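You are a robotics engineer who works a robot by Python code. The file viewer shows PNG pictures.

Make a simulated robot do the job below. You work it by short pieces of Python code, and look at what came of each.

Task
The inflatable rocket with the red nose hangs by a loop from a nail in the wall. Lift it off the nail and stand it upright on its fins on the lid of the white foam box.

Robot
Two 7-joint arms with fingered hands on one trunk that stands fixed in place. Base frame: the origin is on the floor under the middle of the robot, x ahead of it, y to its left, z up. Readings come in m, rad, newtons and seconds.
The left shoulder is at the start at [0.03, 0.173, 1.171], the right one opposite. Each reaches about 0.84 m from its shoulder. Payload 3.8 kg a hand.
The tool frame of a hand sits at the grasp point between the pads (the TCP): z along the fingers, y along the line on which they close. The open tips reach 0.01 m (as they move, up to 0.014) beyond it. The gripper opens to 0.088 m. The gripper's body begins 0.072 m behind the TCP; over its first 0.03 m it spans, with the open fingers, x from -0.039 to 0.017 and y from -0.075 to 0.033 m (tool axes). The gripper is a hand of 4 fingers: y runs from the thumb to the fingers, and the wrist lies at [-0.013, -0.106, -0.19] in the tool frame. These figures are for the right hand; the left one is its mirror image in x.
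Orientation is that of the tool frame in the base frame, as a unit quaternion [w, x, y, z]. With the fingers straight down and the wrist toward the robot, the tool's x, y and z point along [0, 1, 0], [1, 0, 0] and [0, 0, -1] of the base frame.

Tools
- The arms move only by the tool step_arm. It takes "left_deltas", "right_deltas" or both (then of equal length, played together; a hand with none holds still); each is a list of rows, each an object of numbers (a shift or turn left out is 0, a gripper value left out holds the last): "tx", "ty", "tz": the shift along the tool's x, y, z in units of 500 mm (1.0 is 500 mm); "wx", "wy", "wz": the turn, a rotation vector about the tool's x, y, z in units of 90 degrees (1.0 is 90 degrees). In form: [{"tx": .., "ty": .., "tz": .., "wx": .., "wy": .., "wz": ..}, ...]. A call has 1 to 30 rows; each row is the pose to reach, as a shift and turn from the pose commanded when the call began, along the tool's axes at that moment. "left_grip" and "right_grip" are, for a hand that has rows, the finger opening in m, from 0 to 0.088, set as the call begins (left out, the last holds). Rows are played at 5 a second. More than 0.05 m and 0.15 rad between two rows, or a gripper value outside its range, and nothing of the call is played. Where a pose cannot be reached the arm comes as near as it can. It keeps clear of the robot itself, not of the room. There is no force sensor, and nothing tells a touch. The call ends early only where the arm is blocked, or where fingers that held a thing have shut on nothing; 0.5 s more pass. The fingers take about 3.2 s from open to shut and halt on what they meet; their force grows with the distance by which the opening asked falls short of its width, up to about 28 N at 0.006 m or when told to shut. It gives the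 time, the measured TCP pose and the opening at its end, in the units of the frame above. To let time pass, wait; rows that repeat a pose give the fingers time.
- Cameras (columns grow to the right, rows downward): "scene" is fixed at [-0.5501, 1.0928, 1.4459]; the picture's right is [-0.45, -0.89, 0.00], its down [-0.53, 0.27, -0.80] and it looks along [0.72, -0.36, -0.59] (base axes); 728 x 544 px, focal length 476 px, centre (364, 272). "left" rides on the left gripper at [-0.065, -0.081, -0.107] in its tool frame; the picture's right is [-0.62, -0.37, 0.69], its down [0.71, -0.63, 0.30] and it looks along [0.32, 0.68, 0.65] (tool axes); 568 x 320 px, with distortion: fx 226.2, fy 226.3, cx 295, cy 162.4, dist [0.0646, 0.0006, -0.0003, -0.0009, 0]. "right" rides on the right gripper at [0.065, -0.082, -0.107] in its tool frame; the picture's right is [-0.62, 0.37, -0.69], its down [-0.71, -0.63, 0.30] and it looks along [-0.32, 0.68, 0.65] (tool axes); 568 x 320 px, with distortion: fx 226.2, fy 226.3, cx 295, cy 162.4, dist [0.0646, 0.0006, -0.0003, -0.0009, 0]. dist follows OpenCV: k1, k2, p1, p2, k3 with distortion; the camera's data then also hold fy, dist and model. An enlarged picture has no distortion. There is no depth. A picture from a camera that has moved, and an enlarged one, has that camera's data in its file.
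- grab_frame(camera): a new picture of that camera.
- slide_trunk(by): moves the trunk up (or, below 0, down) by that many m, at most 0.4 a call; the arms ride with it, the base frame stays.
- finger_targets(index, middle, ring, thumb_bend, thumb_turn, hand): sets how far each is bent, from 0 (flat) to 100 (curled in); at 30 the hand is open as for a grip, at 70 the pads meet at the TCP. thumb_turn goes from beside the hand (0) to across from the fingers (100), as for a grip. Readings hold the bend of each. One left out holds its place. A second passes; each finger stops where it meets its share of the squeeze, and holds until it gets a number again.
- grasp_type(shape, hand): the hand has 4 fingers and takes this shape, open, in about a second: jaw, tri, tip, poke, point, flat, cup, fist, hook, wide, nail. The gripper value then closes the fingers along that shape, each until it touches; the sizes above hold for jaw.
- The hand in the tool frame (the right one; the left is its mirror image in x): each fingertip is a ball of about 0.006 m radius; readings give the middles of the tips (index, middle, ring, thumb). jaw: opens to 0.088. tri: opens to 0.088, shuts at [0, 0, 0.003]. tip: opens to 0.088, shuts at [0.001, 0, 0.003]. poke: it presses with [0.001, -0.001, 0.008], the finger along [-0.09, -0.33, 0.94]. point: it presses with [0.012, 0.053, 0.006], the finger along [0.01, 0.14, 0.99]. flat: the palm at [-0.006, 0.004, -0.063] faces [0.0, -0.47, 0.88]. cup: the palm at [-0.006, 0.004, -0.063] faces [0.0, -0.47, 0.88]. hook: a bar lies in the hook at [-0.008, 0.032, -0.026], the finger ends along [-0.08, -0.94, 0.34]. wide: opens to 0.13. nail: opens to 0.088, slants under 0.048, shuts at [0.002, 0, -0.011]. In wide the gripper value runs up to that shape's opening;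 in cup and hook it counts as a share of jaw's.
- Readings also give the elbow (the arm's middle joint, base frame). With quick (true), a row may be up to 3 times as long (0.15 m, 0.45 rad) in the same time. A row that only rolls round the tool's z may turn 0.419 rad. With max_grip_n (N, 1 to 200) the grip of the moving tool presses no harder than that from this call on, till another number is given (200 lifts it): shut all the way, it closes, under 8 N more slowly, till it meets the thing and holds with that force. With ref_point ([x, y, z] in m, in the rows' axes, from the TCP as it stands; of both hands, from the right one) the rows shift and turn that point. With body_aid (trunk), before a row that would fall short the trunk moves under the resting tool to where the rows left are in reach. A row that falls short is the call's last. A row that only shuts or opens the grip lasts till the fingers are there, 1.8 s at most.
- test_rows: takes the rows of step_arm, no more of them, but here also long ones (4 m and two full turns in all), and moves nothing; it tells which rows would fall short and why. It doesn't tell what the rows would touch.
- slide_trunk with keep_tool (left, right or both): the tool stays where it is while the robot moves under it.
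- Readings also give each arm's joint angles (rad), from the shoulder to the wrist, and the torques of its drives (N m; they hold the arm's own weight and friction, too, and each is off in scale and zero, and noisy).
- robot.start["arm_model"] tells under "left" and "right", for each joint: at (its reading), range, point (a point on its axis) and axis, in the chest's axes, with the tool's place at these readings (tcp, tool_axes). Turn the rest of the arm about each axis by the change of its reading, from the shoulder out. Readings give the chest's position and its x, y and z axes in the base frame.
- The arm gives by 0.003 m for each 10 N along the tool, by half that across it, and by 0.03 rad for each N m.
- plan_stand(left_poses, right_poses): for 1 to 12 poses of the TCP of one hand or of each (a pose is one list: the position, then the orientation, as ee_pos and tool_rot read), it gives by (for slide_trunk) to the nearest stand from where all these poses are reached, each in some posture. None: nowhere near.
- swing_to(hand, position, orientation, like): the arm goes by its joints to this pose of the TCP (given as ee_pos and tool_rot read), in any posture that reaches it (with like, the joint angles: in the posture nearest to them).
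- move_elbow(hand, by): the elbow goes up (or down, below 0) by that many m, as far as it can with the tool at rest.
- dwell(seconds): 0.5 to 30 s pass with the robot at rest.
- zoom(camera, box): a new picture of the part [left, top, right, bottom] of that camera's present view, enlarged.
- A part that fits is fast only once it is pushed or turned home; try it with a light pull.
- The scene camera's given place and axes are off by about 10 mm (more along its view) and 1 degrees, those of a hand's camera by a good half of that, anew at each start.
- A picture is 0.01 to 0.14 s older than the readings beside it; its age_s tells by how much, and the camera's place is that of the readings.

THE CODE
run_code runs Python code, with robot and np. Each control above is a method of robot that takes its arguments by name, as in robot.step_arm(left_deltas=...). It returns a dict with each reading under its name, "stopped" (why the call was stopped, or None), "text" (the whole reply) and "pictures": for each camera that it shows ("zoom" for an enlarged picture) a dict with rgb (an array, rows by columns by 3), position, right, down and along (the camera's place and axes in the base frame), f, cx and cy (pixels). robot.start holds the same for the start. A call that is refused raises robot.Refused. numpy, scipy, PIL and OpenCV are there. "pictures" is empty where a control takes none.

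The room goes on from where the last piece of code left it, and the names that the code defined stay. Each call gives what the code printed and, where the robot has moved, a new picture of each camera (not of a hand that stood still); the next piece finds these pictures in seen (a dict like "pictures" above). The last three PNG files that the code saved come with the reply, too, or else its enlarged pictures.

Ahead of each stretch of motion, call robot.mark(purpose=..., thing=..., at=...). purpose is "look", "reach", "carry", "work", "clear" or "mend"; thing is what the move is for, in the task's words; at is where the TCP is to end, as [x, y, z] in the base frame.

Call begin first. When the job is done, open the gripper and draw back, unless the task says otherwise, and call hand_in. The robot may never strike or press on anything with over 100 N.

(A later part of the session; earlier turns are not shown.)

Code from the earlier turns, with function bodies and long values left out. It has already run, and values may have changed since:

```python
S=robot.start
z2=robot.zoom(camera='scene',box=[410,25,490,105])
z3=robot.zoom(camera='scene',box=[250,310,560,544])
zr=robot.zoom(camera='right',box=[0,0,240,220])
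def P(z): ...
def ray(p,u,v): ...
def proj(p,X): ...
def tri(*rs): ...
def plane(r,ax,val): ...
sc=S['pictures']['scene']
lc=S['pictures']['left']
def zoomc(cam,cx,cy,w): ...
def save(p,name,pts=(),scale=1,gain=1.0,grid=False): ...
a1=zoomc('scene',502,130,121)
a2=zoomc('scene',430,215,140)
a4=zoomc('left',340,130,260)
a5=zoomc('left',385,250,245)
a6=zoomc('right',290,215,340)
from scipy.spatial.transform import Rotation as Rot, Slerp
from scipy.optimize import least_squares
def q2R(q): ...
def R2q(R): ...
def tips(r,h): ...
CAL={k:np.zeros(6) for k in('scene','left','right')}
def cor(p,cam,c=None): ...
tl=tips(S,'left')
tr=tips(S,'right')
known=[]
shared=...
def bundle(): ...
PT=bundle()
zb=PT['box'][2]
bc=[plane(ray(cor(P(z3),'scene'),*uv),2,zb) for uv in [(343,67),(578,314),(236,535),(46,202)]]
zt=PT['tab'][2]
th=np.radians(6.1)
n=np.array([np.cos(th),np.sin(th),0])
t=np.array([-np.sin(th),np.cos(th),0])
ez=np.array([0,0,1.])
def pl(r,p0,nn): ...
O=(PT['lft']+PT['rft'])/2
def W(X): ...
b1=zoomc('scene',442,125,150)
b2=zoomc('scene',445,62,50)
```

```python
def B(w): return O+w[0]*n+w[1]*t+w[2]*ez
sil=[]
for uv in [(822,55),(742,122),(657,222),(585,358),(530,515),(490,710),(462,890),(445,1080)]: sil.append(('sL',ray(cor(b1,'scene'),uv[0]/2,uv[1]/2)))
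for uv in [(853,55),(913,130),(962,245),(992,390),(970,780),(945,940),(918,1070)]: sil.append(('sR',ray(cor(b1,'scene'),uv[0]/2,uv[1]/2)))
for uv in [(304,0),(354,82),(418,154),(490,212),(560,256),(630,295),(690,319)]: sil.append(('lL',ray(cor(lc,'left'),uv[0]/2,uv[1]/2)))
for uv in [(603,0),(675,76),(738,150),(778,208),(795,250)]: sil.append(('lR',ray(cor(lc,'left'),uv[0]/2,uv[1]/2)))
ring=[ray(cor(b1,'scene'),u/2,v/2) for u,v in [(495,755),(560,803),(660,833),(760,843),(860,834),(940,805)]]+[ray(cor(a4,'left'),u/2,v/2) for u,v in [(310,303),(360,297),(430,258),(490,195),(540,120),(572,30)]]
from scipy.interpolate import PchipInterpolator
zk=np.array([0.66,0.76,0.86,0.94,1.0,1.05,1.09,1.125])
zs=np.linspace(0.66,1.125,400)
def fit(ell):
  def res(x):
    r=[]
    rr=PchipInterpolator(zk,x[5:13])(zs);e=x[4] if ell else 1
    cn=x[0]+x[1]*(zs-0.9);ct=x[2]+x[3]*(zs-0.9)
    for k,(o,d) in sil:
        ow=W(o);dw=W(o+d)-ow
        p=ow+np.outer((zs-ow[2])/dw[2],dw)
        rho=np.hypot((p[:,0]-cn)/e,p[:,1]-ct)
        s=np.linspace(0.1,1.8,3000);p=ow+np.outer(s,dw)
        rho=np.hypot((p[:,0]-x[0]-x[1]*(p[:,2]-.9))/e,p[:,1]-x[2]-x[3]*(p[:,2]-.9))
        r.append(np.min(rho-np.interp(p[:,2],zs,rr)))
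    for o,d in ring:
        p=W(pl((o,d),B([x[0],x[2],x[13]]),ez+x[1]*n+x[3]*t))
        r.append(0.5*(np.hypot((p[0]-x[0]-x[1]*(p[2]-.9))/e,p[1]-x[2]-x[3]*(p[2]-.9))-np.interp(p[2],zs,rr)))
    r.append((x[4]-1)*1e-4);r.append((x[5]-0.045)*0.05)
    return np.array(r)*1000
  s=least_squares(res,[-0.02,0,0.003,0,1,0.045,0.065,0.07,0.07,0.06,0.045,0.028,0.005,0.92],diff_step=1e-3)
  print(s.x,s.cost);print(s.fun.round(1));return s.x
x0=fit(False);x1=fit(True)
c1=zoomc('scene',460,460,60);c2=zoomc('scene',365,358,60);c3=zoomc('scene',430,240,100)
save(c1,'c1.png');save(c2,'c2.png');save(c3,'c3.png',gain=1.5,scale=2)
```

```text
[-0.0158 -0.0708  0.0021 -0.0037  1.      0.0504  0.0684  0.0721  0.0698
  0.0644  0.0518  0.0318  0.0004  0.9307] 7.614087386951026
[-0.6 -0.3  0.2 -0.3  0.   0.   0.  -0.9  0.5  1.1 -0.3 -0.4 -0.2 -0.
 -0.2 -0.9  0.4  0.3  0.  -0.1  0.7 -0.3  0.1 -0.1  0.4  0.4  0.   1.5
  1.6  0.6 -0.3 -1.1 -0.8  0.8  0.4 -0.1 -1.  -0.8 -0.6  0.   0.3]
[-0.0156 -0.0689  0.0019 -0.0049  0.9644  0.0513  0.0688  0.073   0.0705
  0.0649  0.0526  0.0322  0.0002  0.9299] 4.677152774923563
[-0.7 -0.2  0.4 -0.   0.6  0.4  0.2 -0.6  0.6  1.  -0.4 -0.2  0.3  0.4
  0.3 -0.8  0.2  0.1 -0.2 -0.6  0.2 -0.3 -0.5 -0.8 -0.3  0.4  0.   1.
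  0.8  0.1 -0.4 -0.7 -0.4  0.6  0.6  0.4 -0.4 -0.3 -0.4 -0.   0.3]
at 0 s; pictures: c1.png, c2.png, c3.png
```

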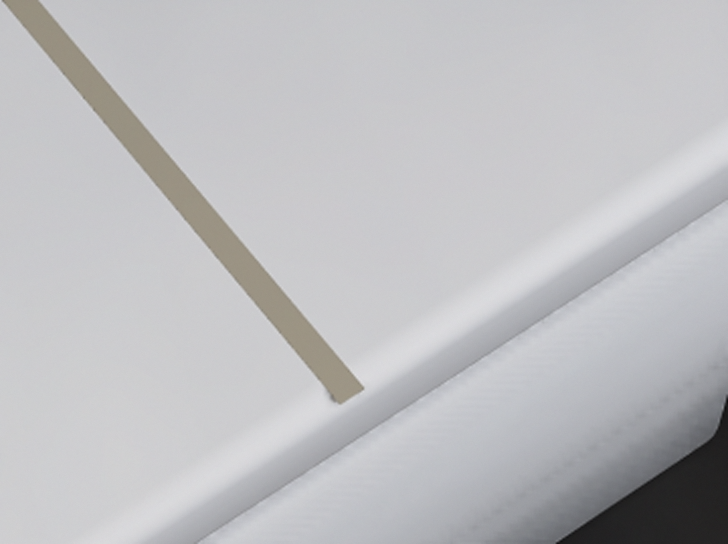

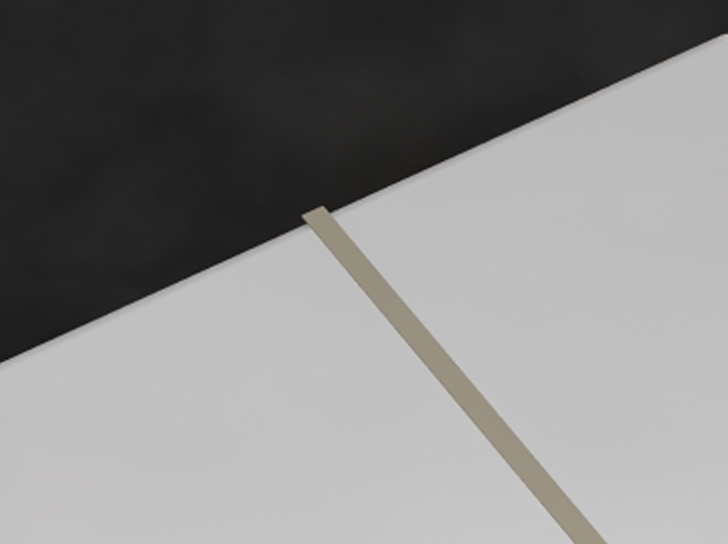

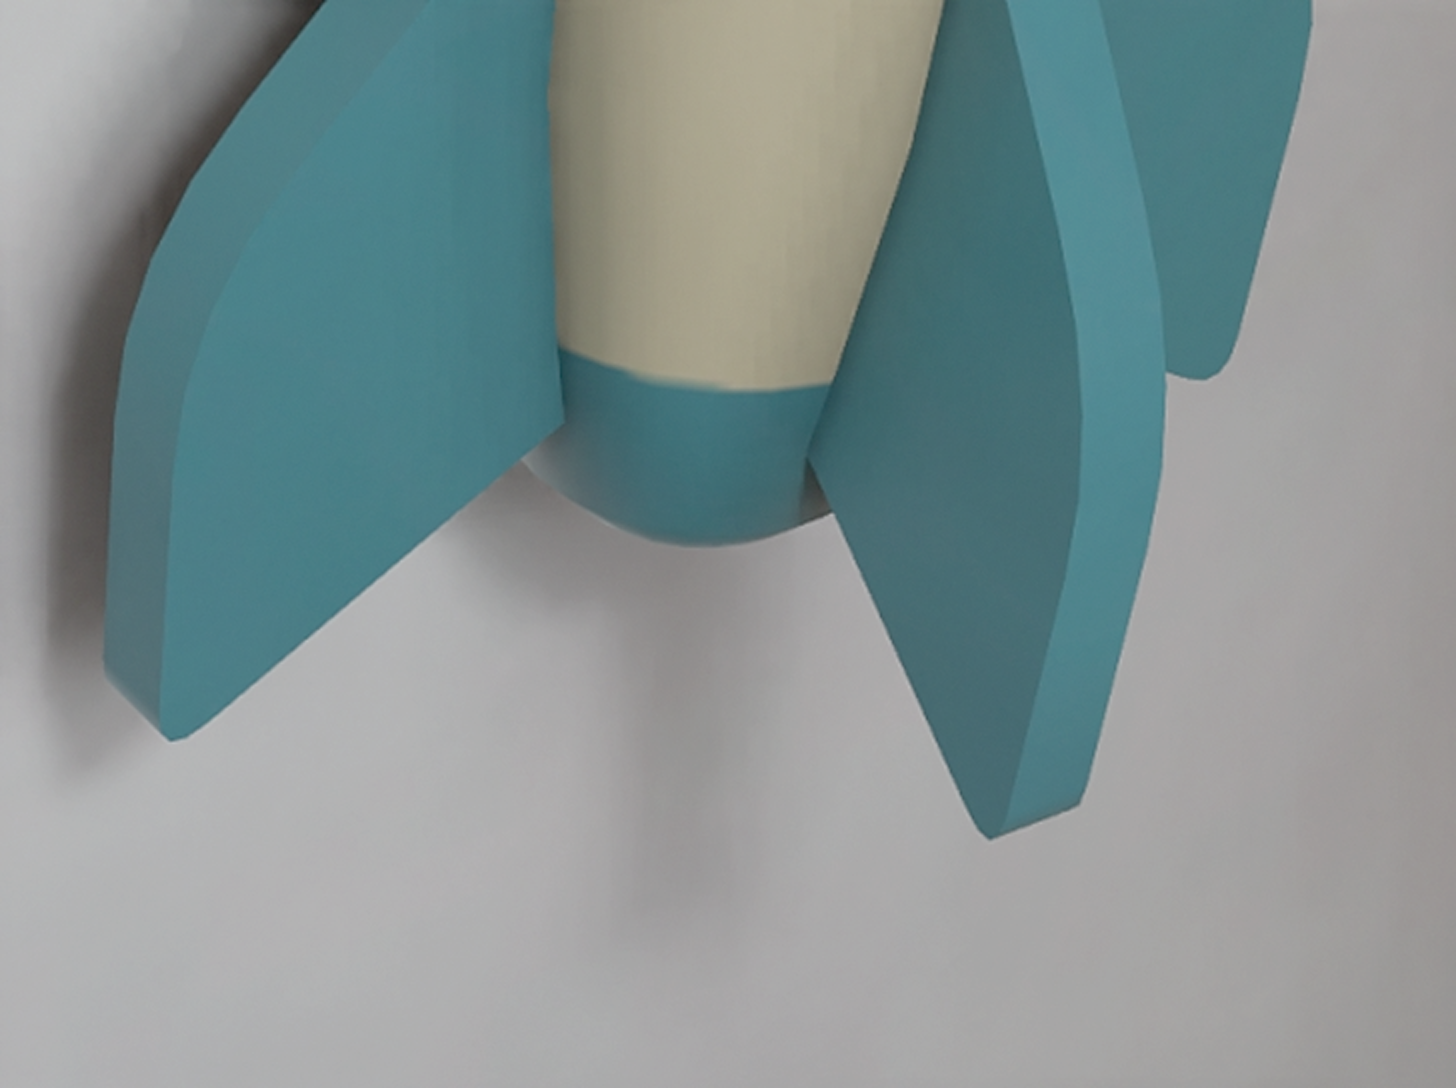

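```python
def Rw(ax,deg): return Rot.from_rotvec(np.array(ax)*np.radians(deg)).as_matrix()
cur={'p':np.array(S['left_ee_pos']),'R':q2R(S['left_tool_rot'])}
def rows_of(poses,p0=None,R0=None):
    p0=cur['p'] if p0 is None else p0;R0=cur['R'] if R0 is None else R0
    out=[]
    for p,R in poses:
        d=R0.T@(p-p0)/0.5;w=Rot.from_matrix(R0.T@R).as_rotvec()/(np.pi/2)
        out.append(dict(zip(['tx','ty','tz','wx','wy','wz'],map(float,list(d)+list(w)))))
    return out
def bez(ps,s):
    ps=[np.array(p,float) for p in ps]
    while len(ps)>1: ps=[a*(1-s)+b*s for a,b in zip(ps,ps[1:])]
    return ps[0]
def ease(s): s=np.clip(s,0,1);return s*s*(3-2*s)
def slerp(R0,R1,s): return R0@Rot.from_rotvec(Rot.from_matrix(R0.T@R1).as_rotvec()*s).as_matrix()
def path(ps,R1,N,p0=None,R0=None):
    p0=cur['p'] if p0 is None else p0;R0=cur['R'] if R0 is None else R0
    return [(bez([p0]+list(ps),ease(i/N)),slerp(R0,R1,ease(i/N))) for i in range(1,N+1)]
AM=S['arm_model']['left']
def fk(q,chest=np.array(S['chest position'])):
    R=np.eye(3);T=np.zeros(3);pts=[]
    for i in range(7):
        a=np.array(AM['axis'][i]);p=np.array(AM['point'][i]);pts.append(R@p+T+chest)
        Ri=Rot.from_rotvec(a*(q[i]-AM['at'][i])).as_matrix()
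        T=T+R@(p-Ri@p);R=R@Ri
    return R@np.array(AM['tcp'])+T+chest,R@np.array(AM['tool_axes']).T,np.array(pts)
rng=np.array(AM['range'])
def ik(p,R,q0):
    def f(q):
        a,b,_=fk(q);return np.concatenate([(a-p)*10,Rot.from_matrix(b@R.T).as_rotvec()*3,(q-q0)*0.03])
    s=least_squares(f,q0,bounds=(rng[:,0],rng[:,1]));return s.x,np.linalg.norm(s.fun[:6])
Rh=np.array([-ez,t,n]).T
pg=B([-0.079,0.003,0.722])
for pitch in (5,15,25):
    Rg=Rw(t,pitch)@Rh
    pre=pg-0.085*Rg[:,2]
    A=path([np.array([0.31,0.38,0.88]),pre-0.05*Rg[:,2],pre],Rg,22)
    Rp=Rw(ez,70)@Rw(t,4)@Rg
    pp=np.array([0.08,0.70,0.572])
    up=pg+[0,0,0.015]-0.08*n
    C=path([np.array([0.3,0.45,0.74]),pp+[0,0,0.12],pp],Rp,6,up,Rg)
    allp=A+[(pg,Rg),(up,Rg)]+C
    print(pitch,robot.test_rows(left_deltas=rows_of(allp))['text'])
    q=np.array(S['left_joint angles'])
    for i,(p,R) in enumerate(allp):
        q,e=ik(p,R,q)
        if i in(10,22,23,26,29): print(i,q,round(e,3),fk(q)[2][3],fk(q)[2][6])
print(proj(cor(c3,'scene'),B([0.05,0.003,0.603]))*2)
```

```text
5 left hand would fall short: row 29, 30 (row 29: joint 2 at its end (1 is at the shoulder); short by 0.026 m and 0.07 rad; the last pose is in reach with the trunk moved by -0.15 m; with body_aid the robot looks for a place from which the rows are in reach)
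left fingertips at the last pose, as now bent (base frame): [[0.034, 0.713, 0.576], [0.033, 0.712, 0.562], [0.031, 0.707, 0.549], [0.13, 0.688, 0.572]]
10 [ 1.2673  1.1319  0.0804  2.2911 -0.8355 -1.4345  0.1278] 0.0 [0.1242 0.4826 1.1691] [0.1923 0.3467 0.8852]
22 [ 1.2489  1.9998  0.6127  1.4339 -0.7573 -1.615   0.616 ] 0.0 [0.1381 0.3618 0.9306] [0.3377 0.2488 0.7212]
23 [ 1.4012  1.936   0.4539  1.689  -0.848  -1.7765  0.5933] 0.0 [0.094  0.3885 0.9374] [0.2582 0.2403 0.7362]
26 [ 1.8099  1.8266  0.5489  1.5006 -0.6411 -1.6791  0.8682] 0.0 [-0.0243  0.4162  0.9636] [0.1412 0.4221 0.7052]
29 [ 1.3668  2.0595  0.0048  0.4222  0.644  -1.1534  1.2152] 0.429 [0.0842 0.3562 0.909 ] [0.1012 0.5402 0.6242]
15 left hand would fall short: row 30 (row 30: joint 2 at its end (1 is at the shoulder); short by 0.023 m and 0.087 rad; the last pose is in reach with the trunk moved by -0.1 m; with body_aid the robot looks for a place from which the rows are in reach)
left fingertips at the last pose, as now bent (base frame): [[0.034, 0.714, 0.576], [0.032, 0.711, 0.562], [0.03, 0.704, 0.55], [0.129, 0.688, 0.571]]
10 [ 1.19    1.0546  0.0716  2.3724 -0.683  -1.4206  0.1023] 0.0 [0.1428 0.4752 1.1966] [0.2006 0.3417 0.9075]
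22 [ 1.2072  1.8933  0.584   1.5756 -0.5448 -1.6241  0.5008] 0.0 [0.1535 0.3814 0.9557] [0.3396 0.249  0.7446]
23 [ 1.341   1.84    0.4379  1.8226 -0.6435 -1.7913  0.5026] 0.0 [0.1133 0.4056 0.9612] [0.2601 0.2405 0.7595]
26 [ 1.773   1.7086  0.5075  1.6437 -0.4544 -1.6527  0.7828] 0.0 [-0.0166  0.4399  0.9931] [0.1431 0.4241 0.7285]
29 [ 1.3755  2.0595  0.0764  0.3734  0.6577 -1.0423  1.0375] 0.21 [0.0845 0.3563 0.909 ] [0.1057 0.5504 0.6245]
25 every row is in reach
left fingertips at the last pose, as now bent (base frame): [[0.034, 0.715, 0.575], [0.032, 0.709, 0.562], [0.03, 0.7, 0.551], [0.129, 0.688, 0.571]]
10 [ 1.0953  0.976   0.0611  2.4354 -0.5207 -1.3907  0.0921] 0.0 [0.1629 0.4629 1.2256] [0.2117 0.337  0.9286]
22 [ 1.127   1.779   0.552   1.6813 -0.2948 -1.6322  0.4371] 0.0 [0.1793 0.3942 0.9872] [0.3455 0.2496 0.7672]
23 [ 1.2441  1.7362  0.4218  1.9299 -0.3955 -1.8086  0.4657] 0.0 [0.1438 0.417  0.9908] [0.266  0.2411 0.7822]
26 [ 1.6983  1.5833  0.4564  1.7551 -0.2339 -1.6135  0.7401] 0.0 [0.0044 0.462  1.0267] [0.148  0.4287 0.7509]
29 [ 1.4281  2.0595  0.4156  0.332   0.4605 -0.9619  0.7695] 0.03 [0.0823 0.3593 0.9107] [0.1115 0.5639 0.6288]
[571.2876 435.8275]
at 0 s; pictures: scene
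```

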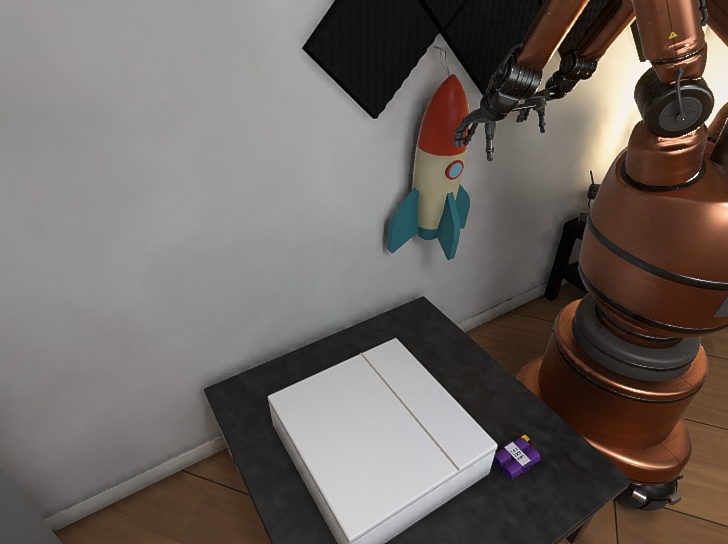

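```python
for dz in (0.10,0.14):
  for pitch in (15,22):
    D=np.array([0,0,dz])
    Rg=Rw(t,pitch)@Rh
    pre=pg-0.075*Rg[:,2]
    A=path([np.array([0.32,0.38,0.80])+D,pre-0.04*Rg[:,2]+D,pre+D],Rg,21)
    Rp=Rw(ez,75)@Rw(t,4)@Rg
    pp=np.array([0.085,0.68,0.572])
    up=pg+[0,0,0.015]-0.07*n
    C=path([np.array([0.3,0.42,0.74])+D,pp+[0,0,0.12]+D,pp+D],Rp,7,up+D,Rg)
    allp=A+[(pg+D,Rg),(up+D,Rg)]+C
    print(dz,pitch,robot.test_rows(left_deltas=rows_of(allp))['text'].split('\n')[0])
    q=np.array(S['left_joint angles'])
    for i,(p,R) in enumerate(allp):
        q,e=ik(p,R,q)
        if i in(10,20,21,22,25,29): print(i,q,round(e,3),fk(q)[2][3]-D,fk(q)[2][6]-D)
```

```text
0.1 15 every row is in reach
10 [ 1.1297  0.9224  0.1041  2.4866 -0.5866 -1.4503  0.1733] 0.0 [0.1518 0.4644 1.1413] [0.2134 0.3351 0.8526]
20 [ 1.2445  1.5893  0.4884  2.1877 -0.4656 -1.9727  0.4466] 0.0 [0.1487 0.4409 0.9329] [0.2676 0.2413 0.764 ]
21 [ 1.152   1.6318  0.6003  1.9499 -0.3636 -1.8051  0.4463] 0.0 [0.1782 0.4226 0.9272] [0.3396 0.249  0.7446]
22 [ 1.2401  1.5969  0.4871  2.1682 -0.4636 -1.9636  0.4531] 0.0 [0.1499 0.4393 0.9309] [0.27   0.2416 0.7595]
25 [ 1.721   1.5347  0.5536  2.1503 -0.4282 -1.9423  0.5824] 0.0 [-0.0001  0.4689  0.9426] [0.1772 0.3582 0.7424]
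29 [ 1.765   1.8374  0.8319  1.1373 -0.0149 -1.5692  0.7429] 0.0 [-0.0033  0.421   0.8649] [0.1278 0.541  0.6038]
0.1 22 every row is in reach
10 [ 1.0561  0.8583  0.0943  2.5248 -0.4658 -1.4135  0.1749] 0.0 [0.1641 0.4523 1.1643] [0.221  0.3319 0.8678]
20 [ 1.1568  1.4837  0.4954  2.2658 -0.2394 -1.9782  0.4717] 0.0 [0.1755 0.4435 0.9684] [0.2742 0.242  0.7886]
21 [ 1.0753  1.538   0.5744  2.004  -0.1627 -1.7987  0.4584] 0.0 [0.2004 0.4242 0.9582] [0.3433 0.2494 0.7605]
22 [ 1.155   1.5099  0.4744  2.2268 -0.2552 -1.966   0.4859] 0.0 [0.1753 0.4403 0.9602] [0.2738 0.242  0.7755]
25 [ 1.6635  1.4467  0.5444  2.2117 -0.2476 -1.9228  0.5924] 0.0 [0.0181 0.4801 0.9687] [0.1805 0.3607 0.7583]
29 [ 1.7527  1.739   0.767   1.2277  0.1562 -1.5326  0.7026] 0.0 [-0.0027  0.4392  0.8889] [0.1285 0.5458 0.6194]
0.14 15 left hand would fall short: row 9, 10, 11, 12 (row 9: joint 4 at its end (1 is at the shoulder); short by 0.007 m and 0.07 rad; another posture of the arm reaches the last pose; with body_aid the robot looks for a place from which the rows are in reach)
10 [ 1.0904  0.7895  0.0958  2.5656 -0.5563 -1.4212  0.2224] 0.017 [0.15   0.4515 1.1437] [0.2141 0.3363 0.8475]
20 [ 1.2617  1.5229  0.5564  2.3122 -0.4367 -2.0071  0.3782] 0.0 [0.146  0.4514 0.9131] [0.2676 0.2413 0.764 ]
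21 [ 1.1728  1.5644  0.6659  2.0727 -0.3315 -1.8408  0.378 ] 0.0 [0.175  0.4349 0.9073] [0.3396 0.249  0.7445]
22 [ 1.2577  1.5303  0.5541  2.2935 -0.436  -1.9983  0.3842] 0.0 [0.1471 0.4501 0.911 ] [0.27   0.2416 0.7595]
25 [ 1.8164  1.5078  0.6618  2.2816 -0.4677 -1.9395  0.4406] 0.0 [-0.0277  0.4696  0.914 ] [0.1772 0.3582 0.7424]
29 [ 1.8713  1.7855  0.9226  1.3456 -0.0819 -1.6597  0.6372] 0.0 [-0.0351  0.4281  0.8418] [0.1278 0.541  0.6037]
0.14 22 left hand would fall short: row 9, 10, 11, 12, 13, 14, 15, 16, 17 (row 9: joint 4 at its end (1 is at the shoulder); short by 0.013 m and 0.14 rad; another posture of the arm reaches the last pose; with body_aid the robot looks for a place from which the rows are in reach)
10 [ 1.0162  0.7277  0.0806  2.5656 -0.4552 -1.3437  0.2402] 0.101 [0.1589 0.4377 1.1649] [0.2257 0.3391 0.8579]
20 [ 1.1909  1.4216  0.5866  2.3804 -0.2091 -2.0071  0.3952] 0.0 [0.1678 0.4539 0.9478] [0.2742 0.242  0.7886]
21 [ 1.1097  1.4756  0.658   2.1187 -0.1357 -1.8319  0.3825] 0.0 [0.1931 0.4365 0.9371] [0.3433 0.2494 0.7605]
22 [ 1.1888  1.4468  0.5602  2.3452 -0.2302 -1.9968  0.4089] 0.0 [0.1679 0.4513 0.9395] [0.2738 0.242  0.7755]
25 [ 1.7994  1.446   0.695   2.3364 -0.3101 -1.919   0.4025] 0.0 [-0.0213  0.4775  0.9331] [0.1805 0.3607 0.7583]
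29 [ 1.8756  1.7135  0.9094  1.4163  0.0546 -1.6278  0.5711] 0.0 [-0.0383  0.4404  0.861 ] [0.1285 0.5458 0.6194]
at 0 s; pictures: scene
```

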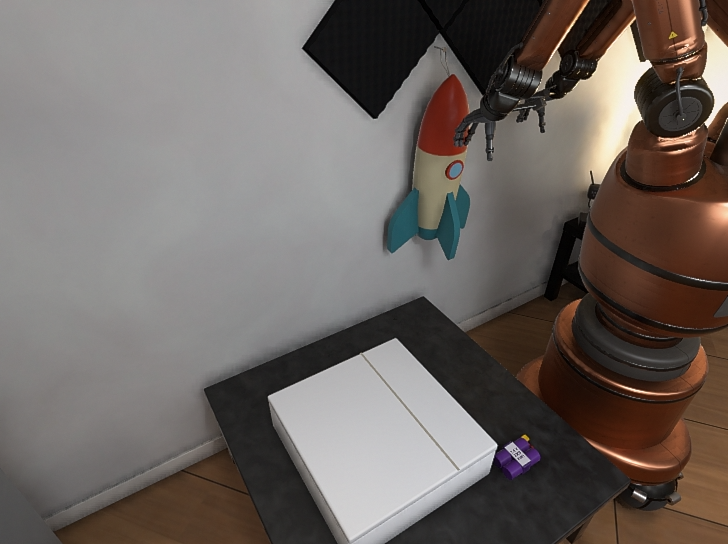

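```python
Rg=Rw(t,18)@Rh
pre=pg-0.075*Rg[:,2]
A=path([np.array([0.32,0.38,0.87]),pre-0.04*Rg[:,2],pre],Rg,21)
def go(poses,**kw):
    r=robot.step_arm(left_deltas=rows_of(poses),**kw)
    cur['p'],cur['R']=poses[-1]
    cur['r']=r
    print('stopped',r['stopped'],'pos',r['left_ee_pos'],'err',np.array(r['left_ee_pos'])-cur['p'],'rot err',Rot.from_matrix(q2R(r['left_tool_rot'])@cur['R'].T).as_rotvec(),'w',r['left_gripper_width'])
    print('q',r['left_joint angles'],'tq',r['left_joint torques'],'chest',r['chest position'],'bend',r['left_bend'],'tips',r['left_fingertips'])
    return r
tx=robot.test_rows(left_deltas=rows_of(A))['text'];print(tx)
if tx.startswith('every'):
    robot.mark(purpose='reach',thing='inflatable rocket',at=pg.tolist())
    r=go(A,left_grip=0.06)
```

```text
every row is in reach
left fingertips at the last pose, as now bent (base frame): [[0.393, 0.367, 0.75], [0.389, 0.368, 0.736], [0.382, 0.367, 0.724], [0.401, 0.269, 0.746]]
stopped None pos [0.3949, 0.3173, 0.7459] err [ 0.0011 -0.0016  0.0007] rot err [ 0.0003  0.0001 -0.0048] w 0.0602
q [1.281, 1.787, 0.443, 1.874, -0.534, -1.81, 0.485] tq [-1.48, -8.87, 3.26, 2.56, -0.54, -0.44, -0.11] chest [-0.0001, -0.0009, 1.1702] bend [43.0, 43.0, 42.0, 43.0, 99.0] tips [[-0.0051, 0.0363, 0.0023], [0.0082, 0.0362, 0.003], [0.0238, 0.0369, -0.0001], [0.0, -0.0363, 0.0035]]
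at 5 s; pictures: scene, left
```

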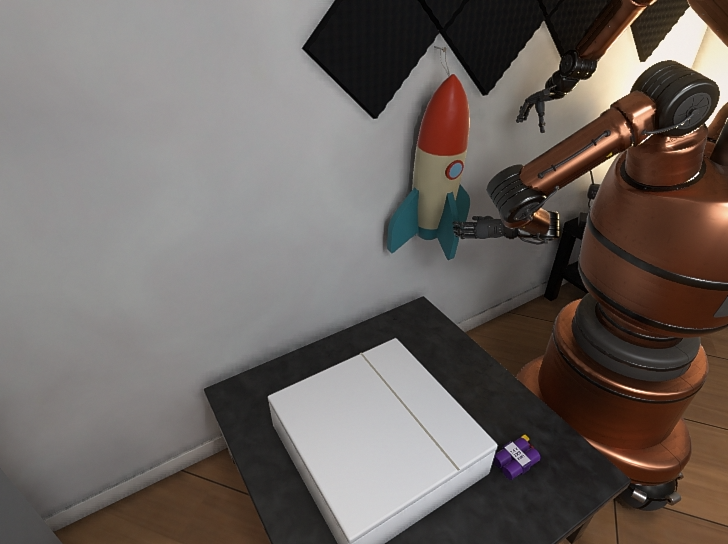

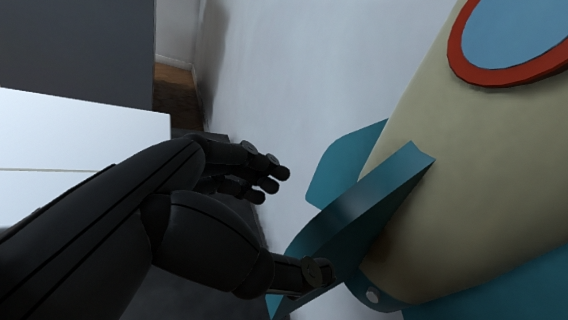

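```python
r1=r;l1=seen['left'];s1=seen['scene']
d1=zoomc('left',360,210,330)
d2=zoomc('left',130,140,250)
d3=zoomc('scene',465,225,121)
save(d1,'d1.png',[proj(cor(d1,'left'),X) for X in [PT['ffL'],PT['ffR'],PT['lft'],B([-0.1125,-0.0075,0.5926]),B([-0.0436,-0.0075,0.6507]),B([-0.079,-0.0075,0.722])]+list(tips(r1,'left'))],scale=2,gain=1.8)
save(d2,'d2.png',[proj(cor(d2,'left'),X) for X in bc+[[0.4964,1.1184,0.3229],[0.322,0.686,0.4431]]],scale=2,gain=1.2)
save(d3,'d3.png',[proj(cor(d3,'scene'),X) for X in tips(r1,'left')],gain=1.5)
```

```text
at 5 s; pictures: d1.png, d2.png, d3.png
```

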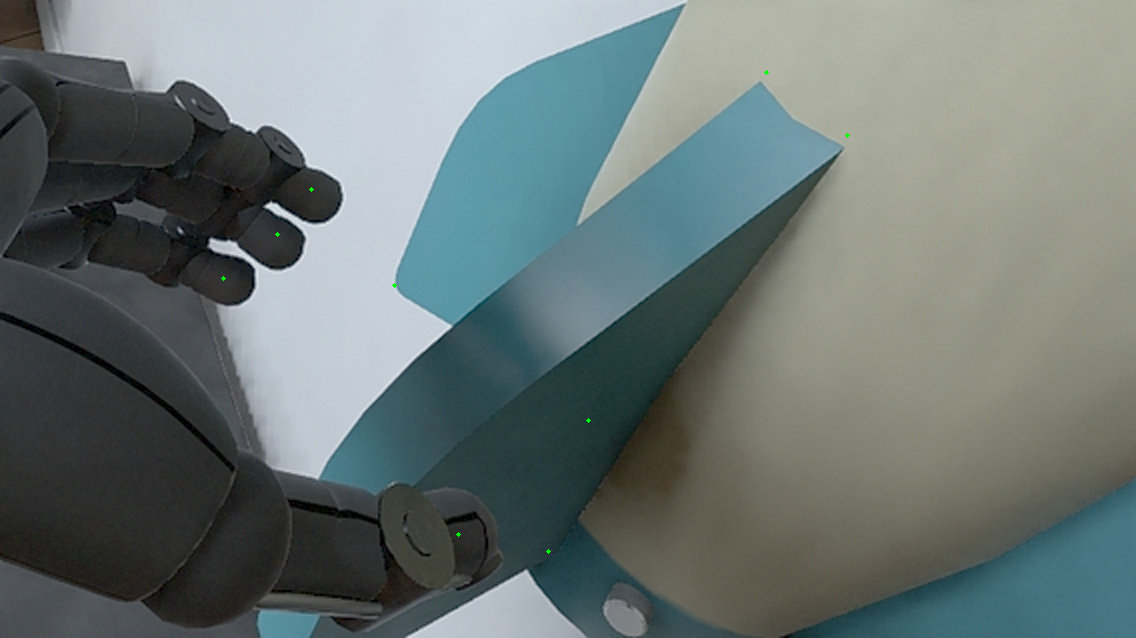

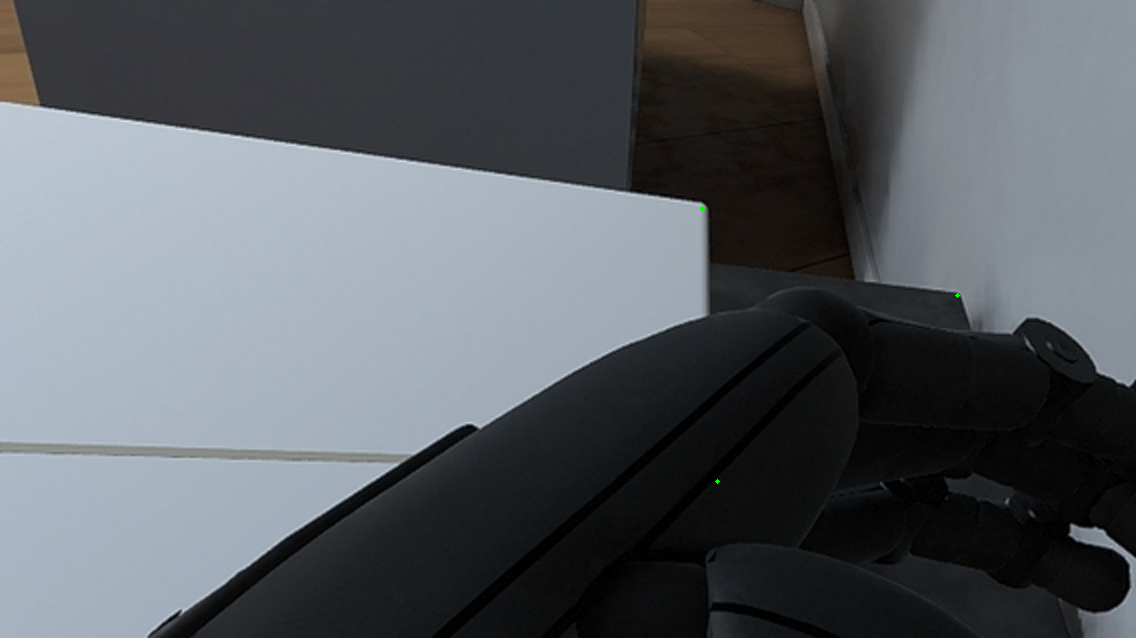

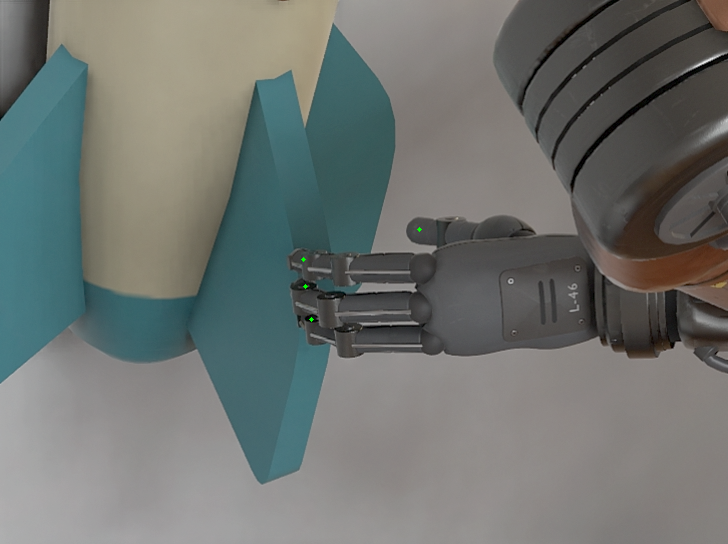

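```python
t1=tips(r1,'left')
known.append(('scene',d3,(419,231),t1[3],0.001))
for X,uv in zip(t1[:3],[(157,97.5),(138,121),(114,139.5)]): known.append(('left',d1,uv,X,0.001))
shared['ffL'].append(('left',d1,(380,41)))
shared['ffR'].append(('left',d1,(422,73.5)))
shared['lft'].append(('left',d1,(198,143)))
shared['box2']=[('scene',P(z3),(46,202)),('left',d2,(352,102))]
shared['tab2']=[('scene',sc,(204,389)),('left',d2,(479.5,146.5))]
PT=bundle()
for k in PT: print(k,W(PT[k]))
print('right face root',[W(pl(ray(cor(d1,'left'),u/2,v/2),PT['ffR'],t)) for u,v in [(750,272),(680,365),(630,445),(582,520)]])
print('left face')
for uv in [(452,158),(487,280),(491,320),(490,380),(465,500),(458,506),(452,497),(394,371),(425,275)]:
    print(uv,W(pl(ray(cor(a2,'scene'),*uv),PT['ffL'],t)))
for nm,uv in [('tip',(388,336)),('head',(328,168)),('nailbase',(258,148)),('looptop',(303,157)),('loopbot',(361,348))]:
    print(nm,W(pl(ray(cor(P(z2),'scene'),*uv),PT['win'],t)))
for off,uv in [(0.012,(305,70)),(0.012,(308,265)),(-0.012,(371,60)),(-0.012,(378,255)),(0,(360,57)),(0,(360,130))]:
    print(off,uv,W(pl(ray(cor(b2,'scene'),*uv),PT['win']+off*t,t)))
```

```text
scene [-0.0042 -0.0025  0.0091 -0.0032 -0.0149 -0.0112]
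left [ 0.0059 -0.0058  0.003   0.0031 -0.0004  0.0071]
right [ 0.0016  0.003   0.0073 -0.0047  0.001  -0.0062]
win [0.4592 0.3247 0.8789] [0.0027 0.0016 0.0022] [0.0005, 0.0005]
ffL [0.4706 0.337  0.8051] [0.0016 0.0012 0.0014] [0.0005, 0.0002, 0.0007]
ffR [0.4723 0.3157 0.805 ] [0.0016 0.0012 0.0014] [0.0004, 0.0005, 0.0004]
lft [0.5284 0.4784 0.601 ] [0.0016 0.0015 0.0022] [0.0002, 0.0004, 0.0003]
rft [0.5596 0.1843 0.5975] [0.0026 0.002  0.0031] [0.0005, 0.0004, 0.0006]
box [0.3281 0.5667 0.4448] [0.0021 0.002  0.0035] [0.0006, 0.0006]
tab [0.5851 0.3056 0.3243] [0.0035 0.0022 0.0048] [0.0003, 0.0003]
box2 [0.2844 0.9691 0.4479] [0.0021 0.0034 0.0037] [0.0002, 0.0002]
tab2 [0.4949 1.1164 0.327 ] [0.0027 0.0044 0.0048] [0.0, 0.0]
cost 10.419499403322991
win [-0.0846  0.0018  0.8789]
ffL [-0.072   0.0128  0.8051]
ffR [-0.0725 -0.0086  0.805 ]
lft [0.0005 0.1472 0.601 ]
rft [ 0.0002 -0.1485  0.5975]
box [-0.1893  0.2563  0.4448]
tab [ 0.0385 -0.0305  0.3243]
box2 [-0.19    0.6611  0.4479]
tab2 [0.0349 0.7852 0.327 ]
right face root [array([-0.0678, -0.0086,  0.772 ]), array([-0.0632, -0.0086,  0.7415]), array([-0.0537, -0.0086,  0.7083]), array([-0.0431, -0.0086,  0.6693])]
left face
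(452, 158) [-0.0719  0.0128  0.8056]
(487, 280) [-0.1115  0.0128  0.7473]
(491, 320) [-0.1187  0.0128  0.725 ]
(490, 380) [-0.1242  0.0128  0.6882]
(465, 500) [-0.1168  0.0128  0.6004]
(458, 506) [-0.1117  0.0128  0.5929]
(452, 497) [-0.1056  0.0128  0.5959]
(394, 371) [-0.043   0.0128  0.651 ]
(425, 275) [-0.0607  0.0128  0.7257]
tip [-0.0339  0.0018  1.1225]
head [0.0091 0.0018 1.1735]
nailbase [0.0508 0.0018 1.1733]
looptop [0.024  0.0018 1.1747]
loopbot [-0.0195  0.0018  1.1151]
0.012 (305, 70) [0.0102 0.0138 1.1783]
0.012 (308, 265) [0.0047 0.0138 1.1475]
-0.012 (371, 60) [ 0.0208 -0.0102  1.1756]
-0.012 (378, 255) [ 0.0139 -0.0102  1.1445]
0 (360, 57) [0.0099 0.0018 1.1792]
0 (360, 130) [0.0081 0.0018 1.1676]
at 5 s; pictures: none, as the robot has not moved
```

```python
def nailpic(name):
    p=zoomc('scene',445,62,60);save(p,name,gain=1.2);return p
n0=nailpic('n0.png')
pg=B([-0.0755,0.0032,0.722])
robot.mark(purpose='reach',thing='inflatable rocket',at=pg.tolist())
r=go(path([pg],Rg,9))
print(W(np.array(r['left_ee_pos'])))
l2=robot.grab_frame(camera='left')['pictures']['left']
save(l2,'l2.png',scale=2,gain=1.8)
d4=zoomc('scene',455,225,121);save(d4,'d4.png',gain=1.5)
```

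```text
stopped None pos [0.4696, 0.3275, 0.7224] err [0.0014 0.0004 0.0004] rot err [-0.0026  0.0027 -0.0044] w 0.0602
q [1.168, 1.852, 0.571, 1.604, -0.454, -1.627, 0.483] tq [-2.21, -9.53, 3.96, 1.79, -0.52, -0.43, -0.1] chest [-0.0001, -0.0009, 1.1699] bend [43.0, 43.0, 42.0, 43.0, 99.0] tips [[-0.0051, 0.0363, 0.0023], [0.0082, 0.0362, 0.003], [0.0238, 0.0369, -0.0001], [0.0, -0.0363, 0.0035]]
[-0.074   0.0035  0.7224]
at 7 s; pictures: scene, left, n0.png, l2.png, d4.png
```

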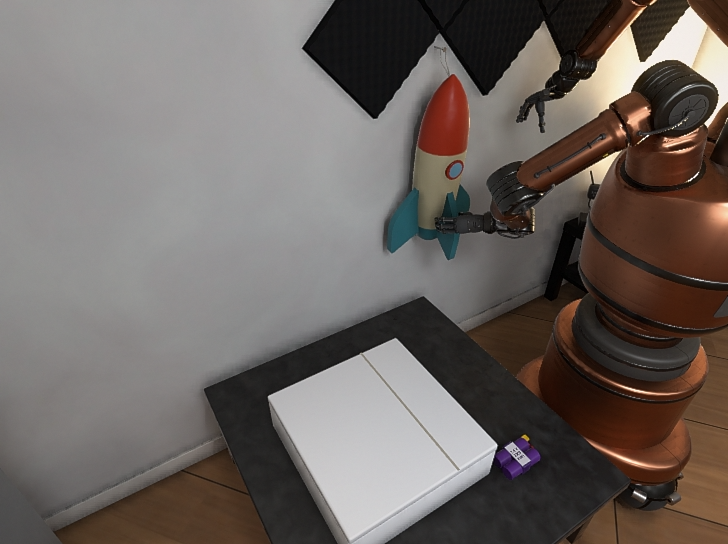

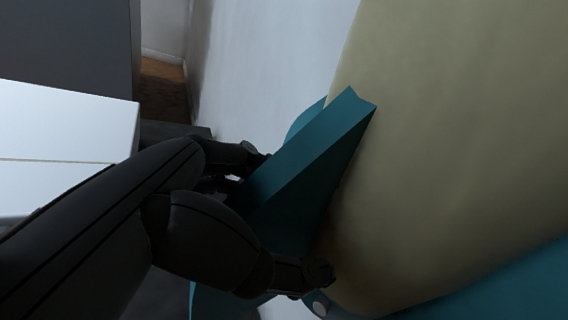

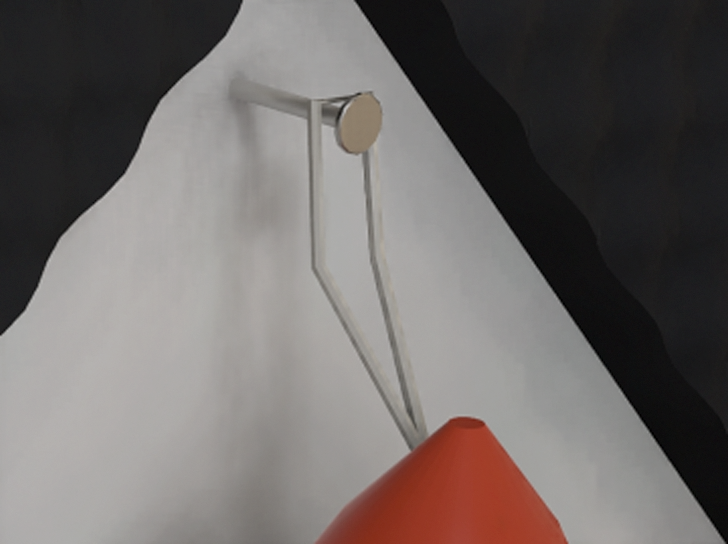

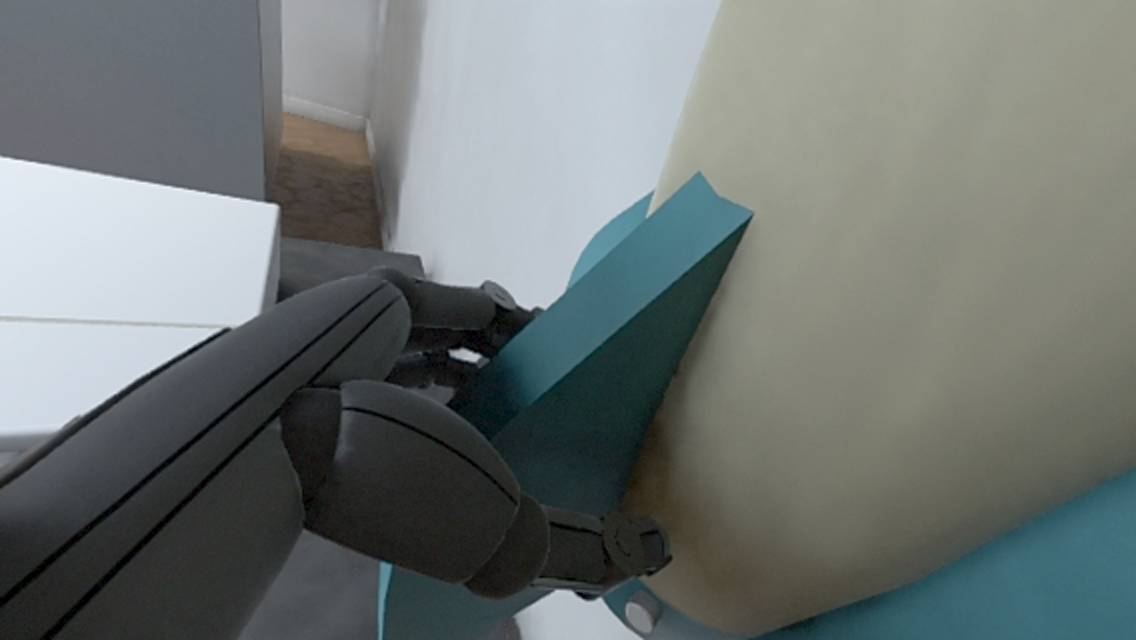

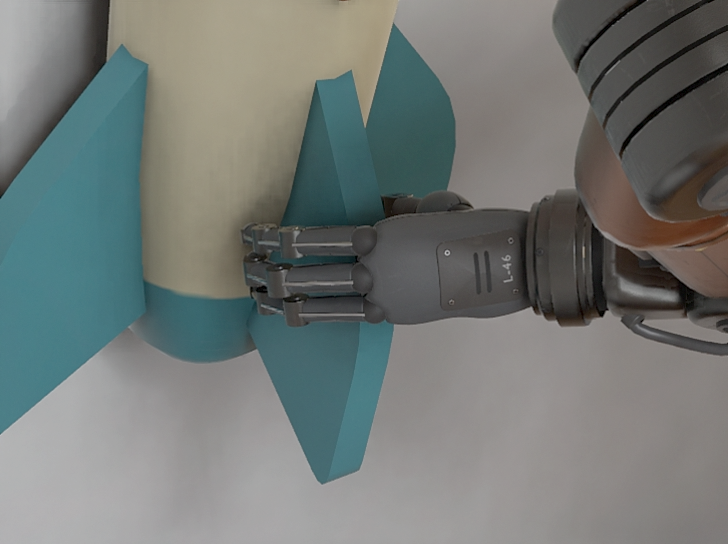

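```python
r2=r
e0=zoomc('left',350,110,120)
print([W(pl(ray(cor(l2,'left'),u/2,v/2),PT['ffR'],n)) for u,v in [(699,171),(753,213)]])
r=go([(cur['p'],cur['R'])]*3,left_grip=0.0)
r3=r
n1=nailpic('n1.png')
l3=robot.grab_frame(camera='left')['pictures']['left']
save(l3,'l3.png',scale=2,gain=1.8)
d5=zoomc('scene',455,225,121);save(d5,'d5.png',gain=1.5)
```

```text
[array([-0.0725,  0.0107,  0.8045]), array([-0.0725, -0.0099,  0.8041])]
stopped None pos [0.4685, 0.3269, 0.7223] err [ 0.0003 -0.0002  0.0003] rot err [ 0.0018 -0.0026  0.0036] w 0.0127
q [1.168, 1.857, 0.572, 1.6, -0.457, -1.634, 0.487] tq [-1.84, -9.62, 4.19, 1.83, -0.63, -0.51, 0.07] chest [0.0, -0.0009, 1.1699] bend [65.0, 65.0, 65.0, 60.0, 100.0] tips [[-0.0037, 0.0119, 0.0029], [0.009, 0.0117, 0.0026], [0.0237, 0.0121, 0.0002], [0.0, -0.017, 0.0017]]
at 10 s; pictures: scene, left, n1.png, l3.png, d5.png
```

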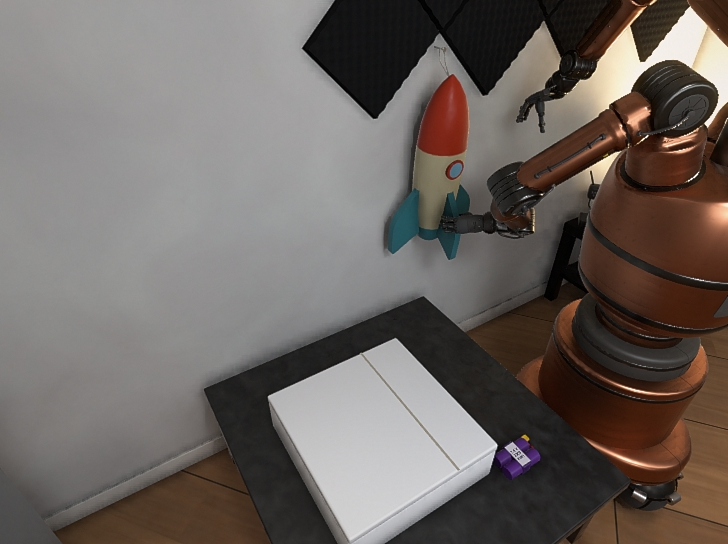

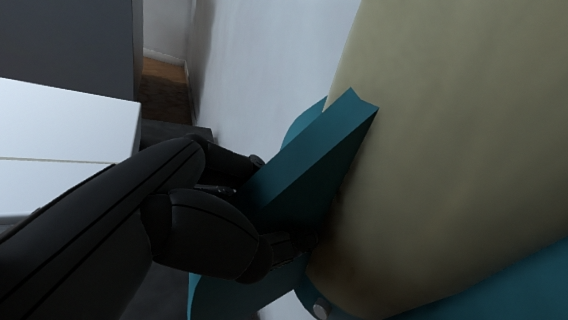

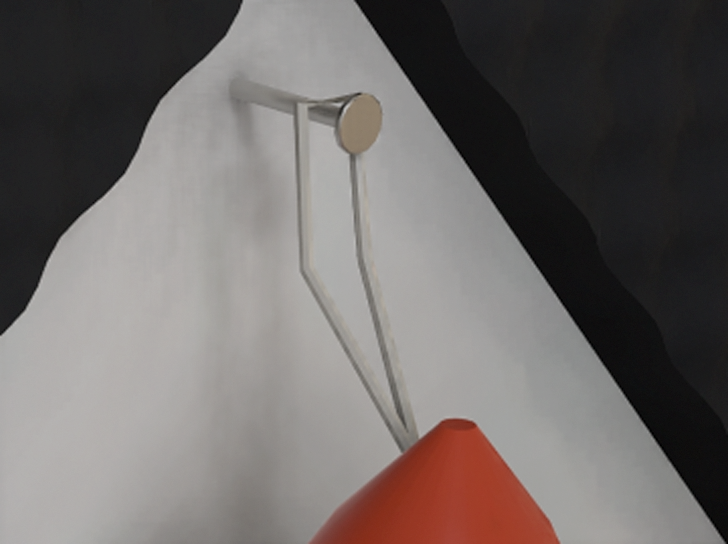

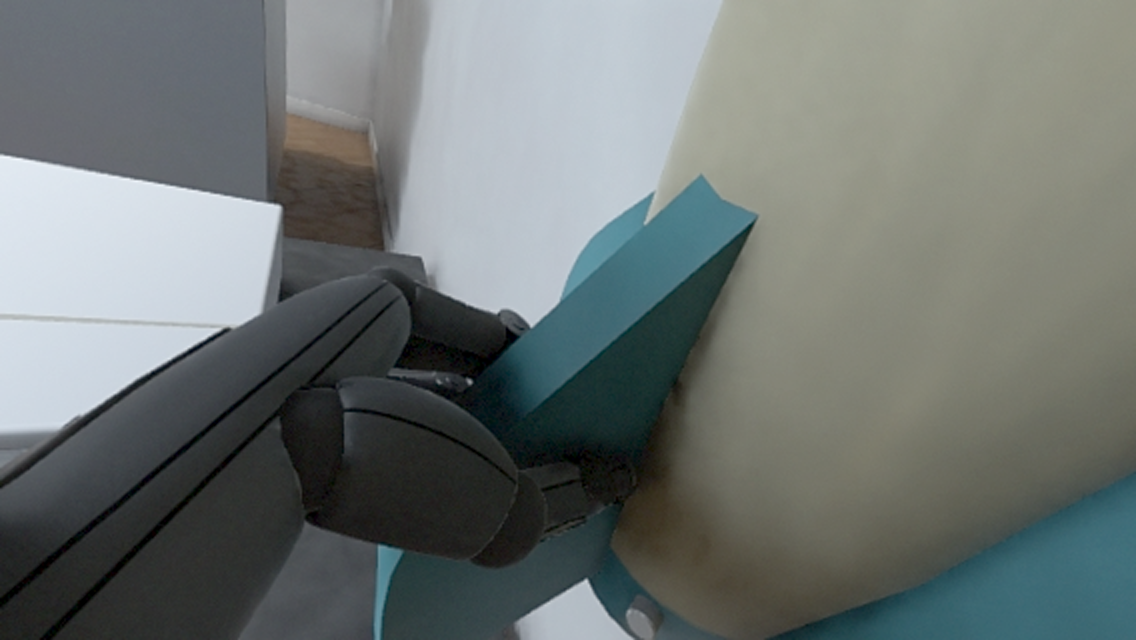

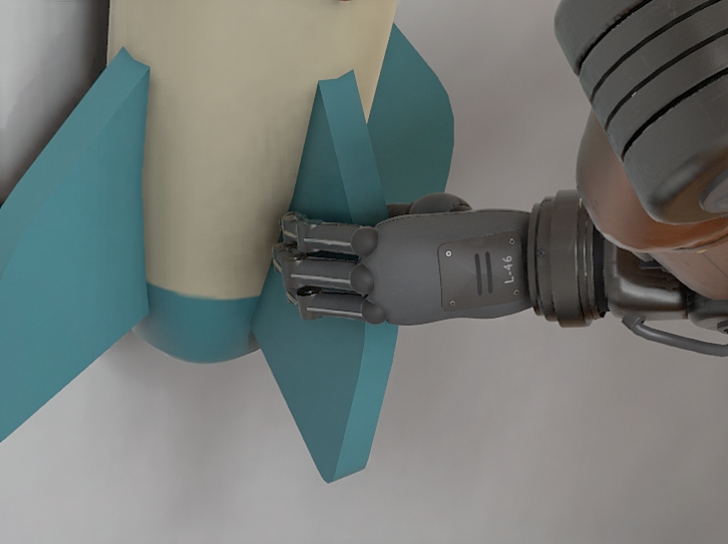

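```python
p1=cur['p']+0.014*ez-0.003*t
robot.mark(purpose='carry',thing='inflatable rocket',at=(p1-0.06*n).tolist())
r=go(path([p1],cur['R'],6))
r4=r;print(W(np.array(r['left_ee_pos'])))
n2=nailpic('n2.png')
l4=robot.grab_frame(camera='left')['pictures']['left']
save(l4,'l4.png',scale=2,gain=1.8)
d6=zoomc('scene',455,225,121);save(d6,'d6.png',gain=1.5)
```

```text
stopped None pos [0.4692, 0.3241, 0.7375] err [ 0.0007 -0.      0.0015] rot err [ 0.0006 -0.0027  0.0052] w 0.0126
q [1.169, 1.831, 0.585, 1.66, -0.445, -1.662, 0.463] tq [-2.22, -11.06, 4.53, 2.19, -1.0, -0.52, 0.06] chest [-0.0001, -0.0009, 1.1699] bend [65.0, 65.0, 65.0, 60.0, 100.0] tips [[-0.0049, 0.0113, 0.0028], [0.009, 0.0117, 0.0026], [0.0237, 0.0121, 0.0002], [0.0, -0.017, 0.0017]]
[-0.0748  0.0001  0.7375]
at 11 s; pictures: scene, left, n2.png, l4.png, d6.png
```

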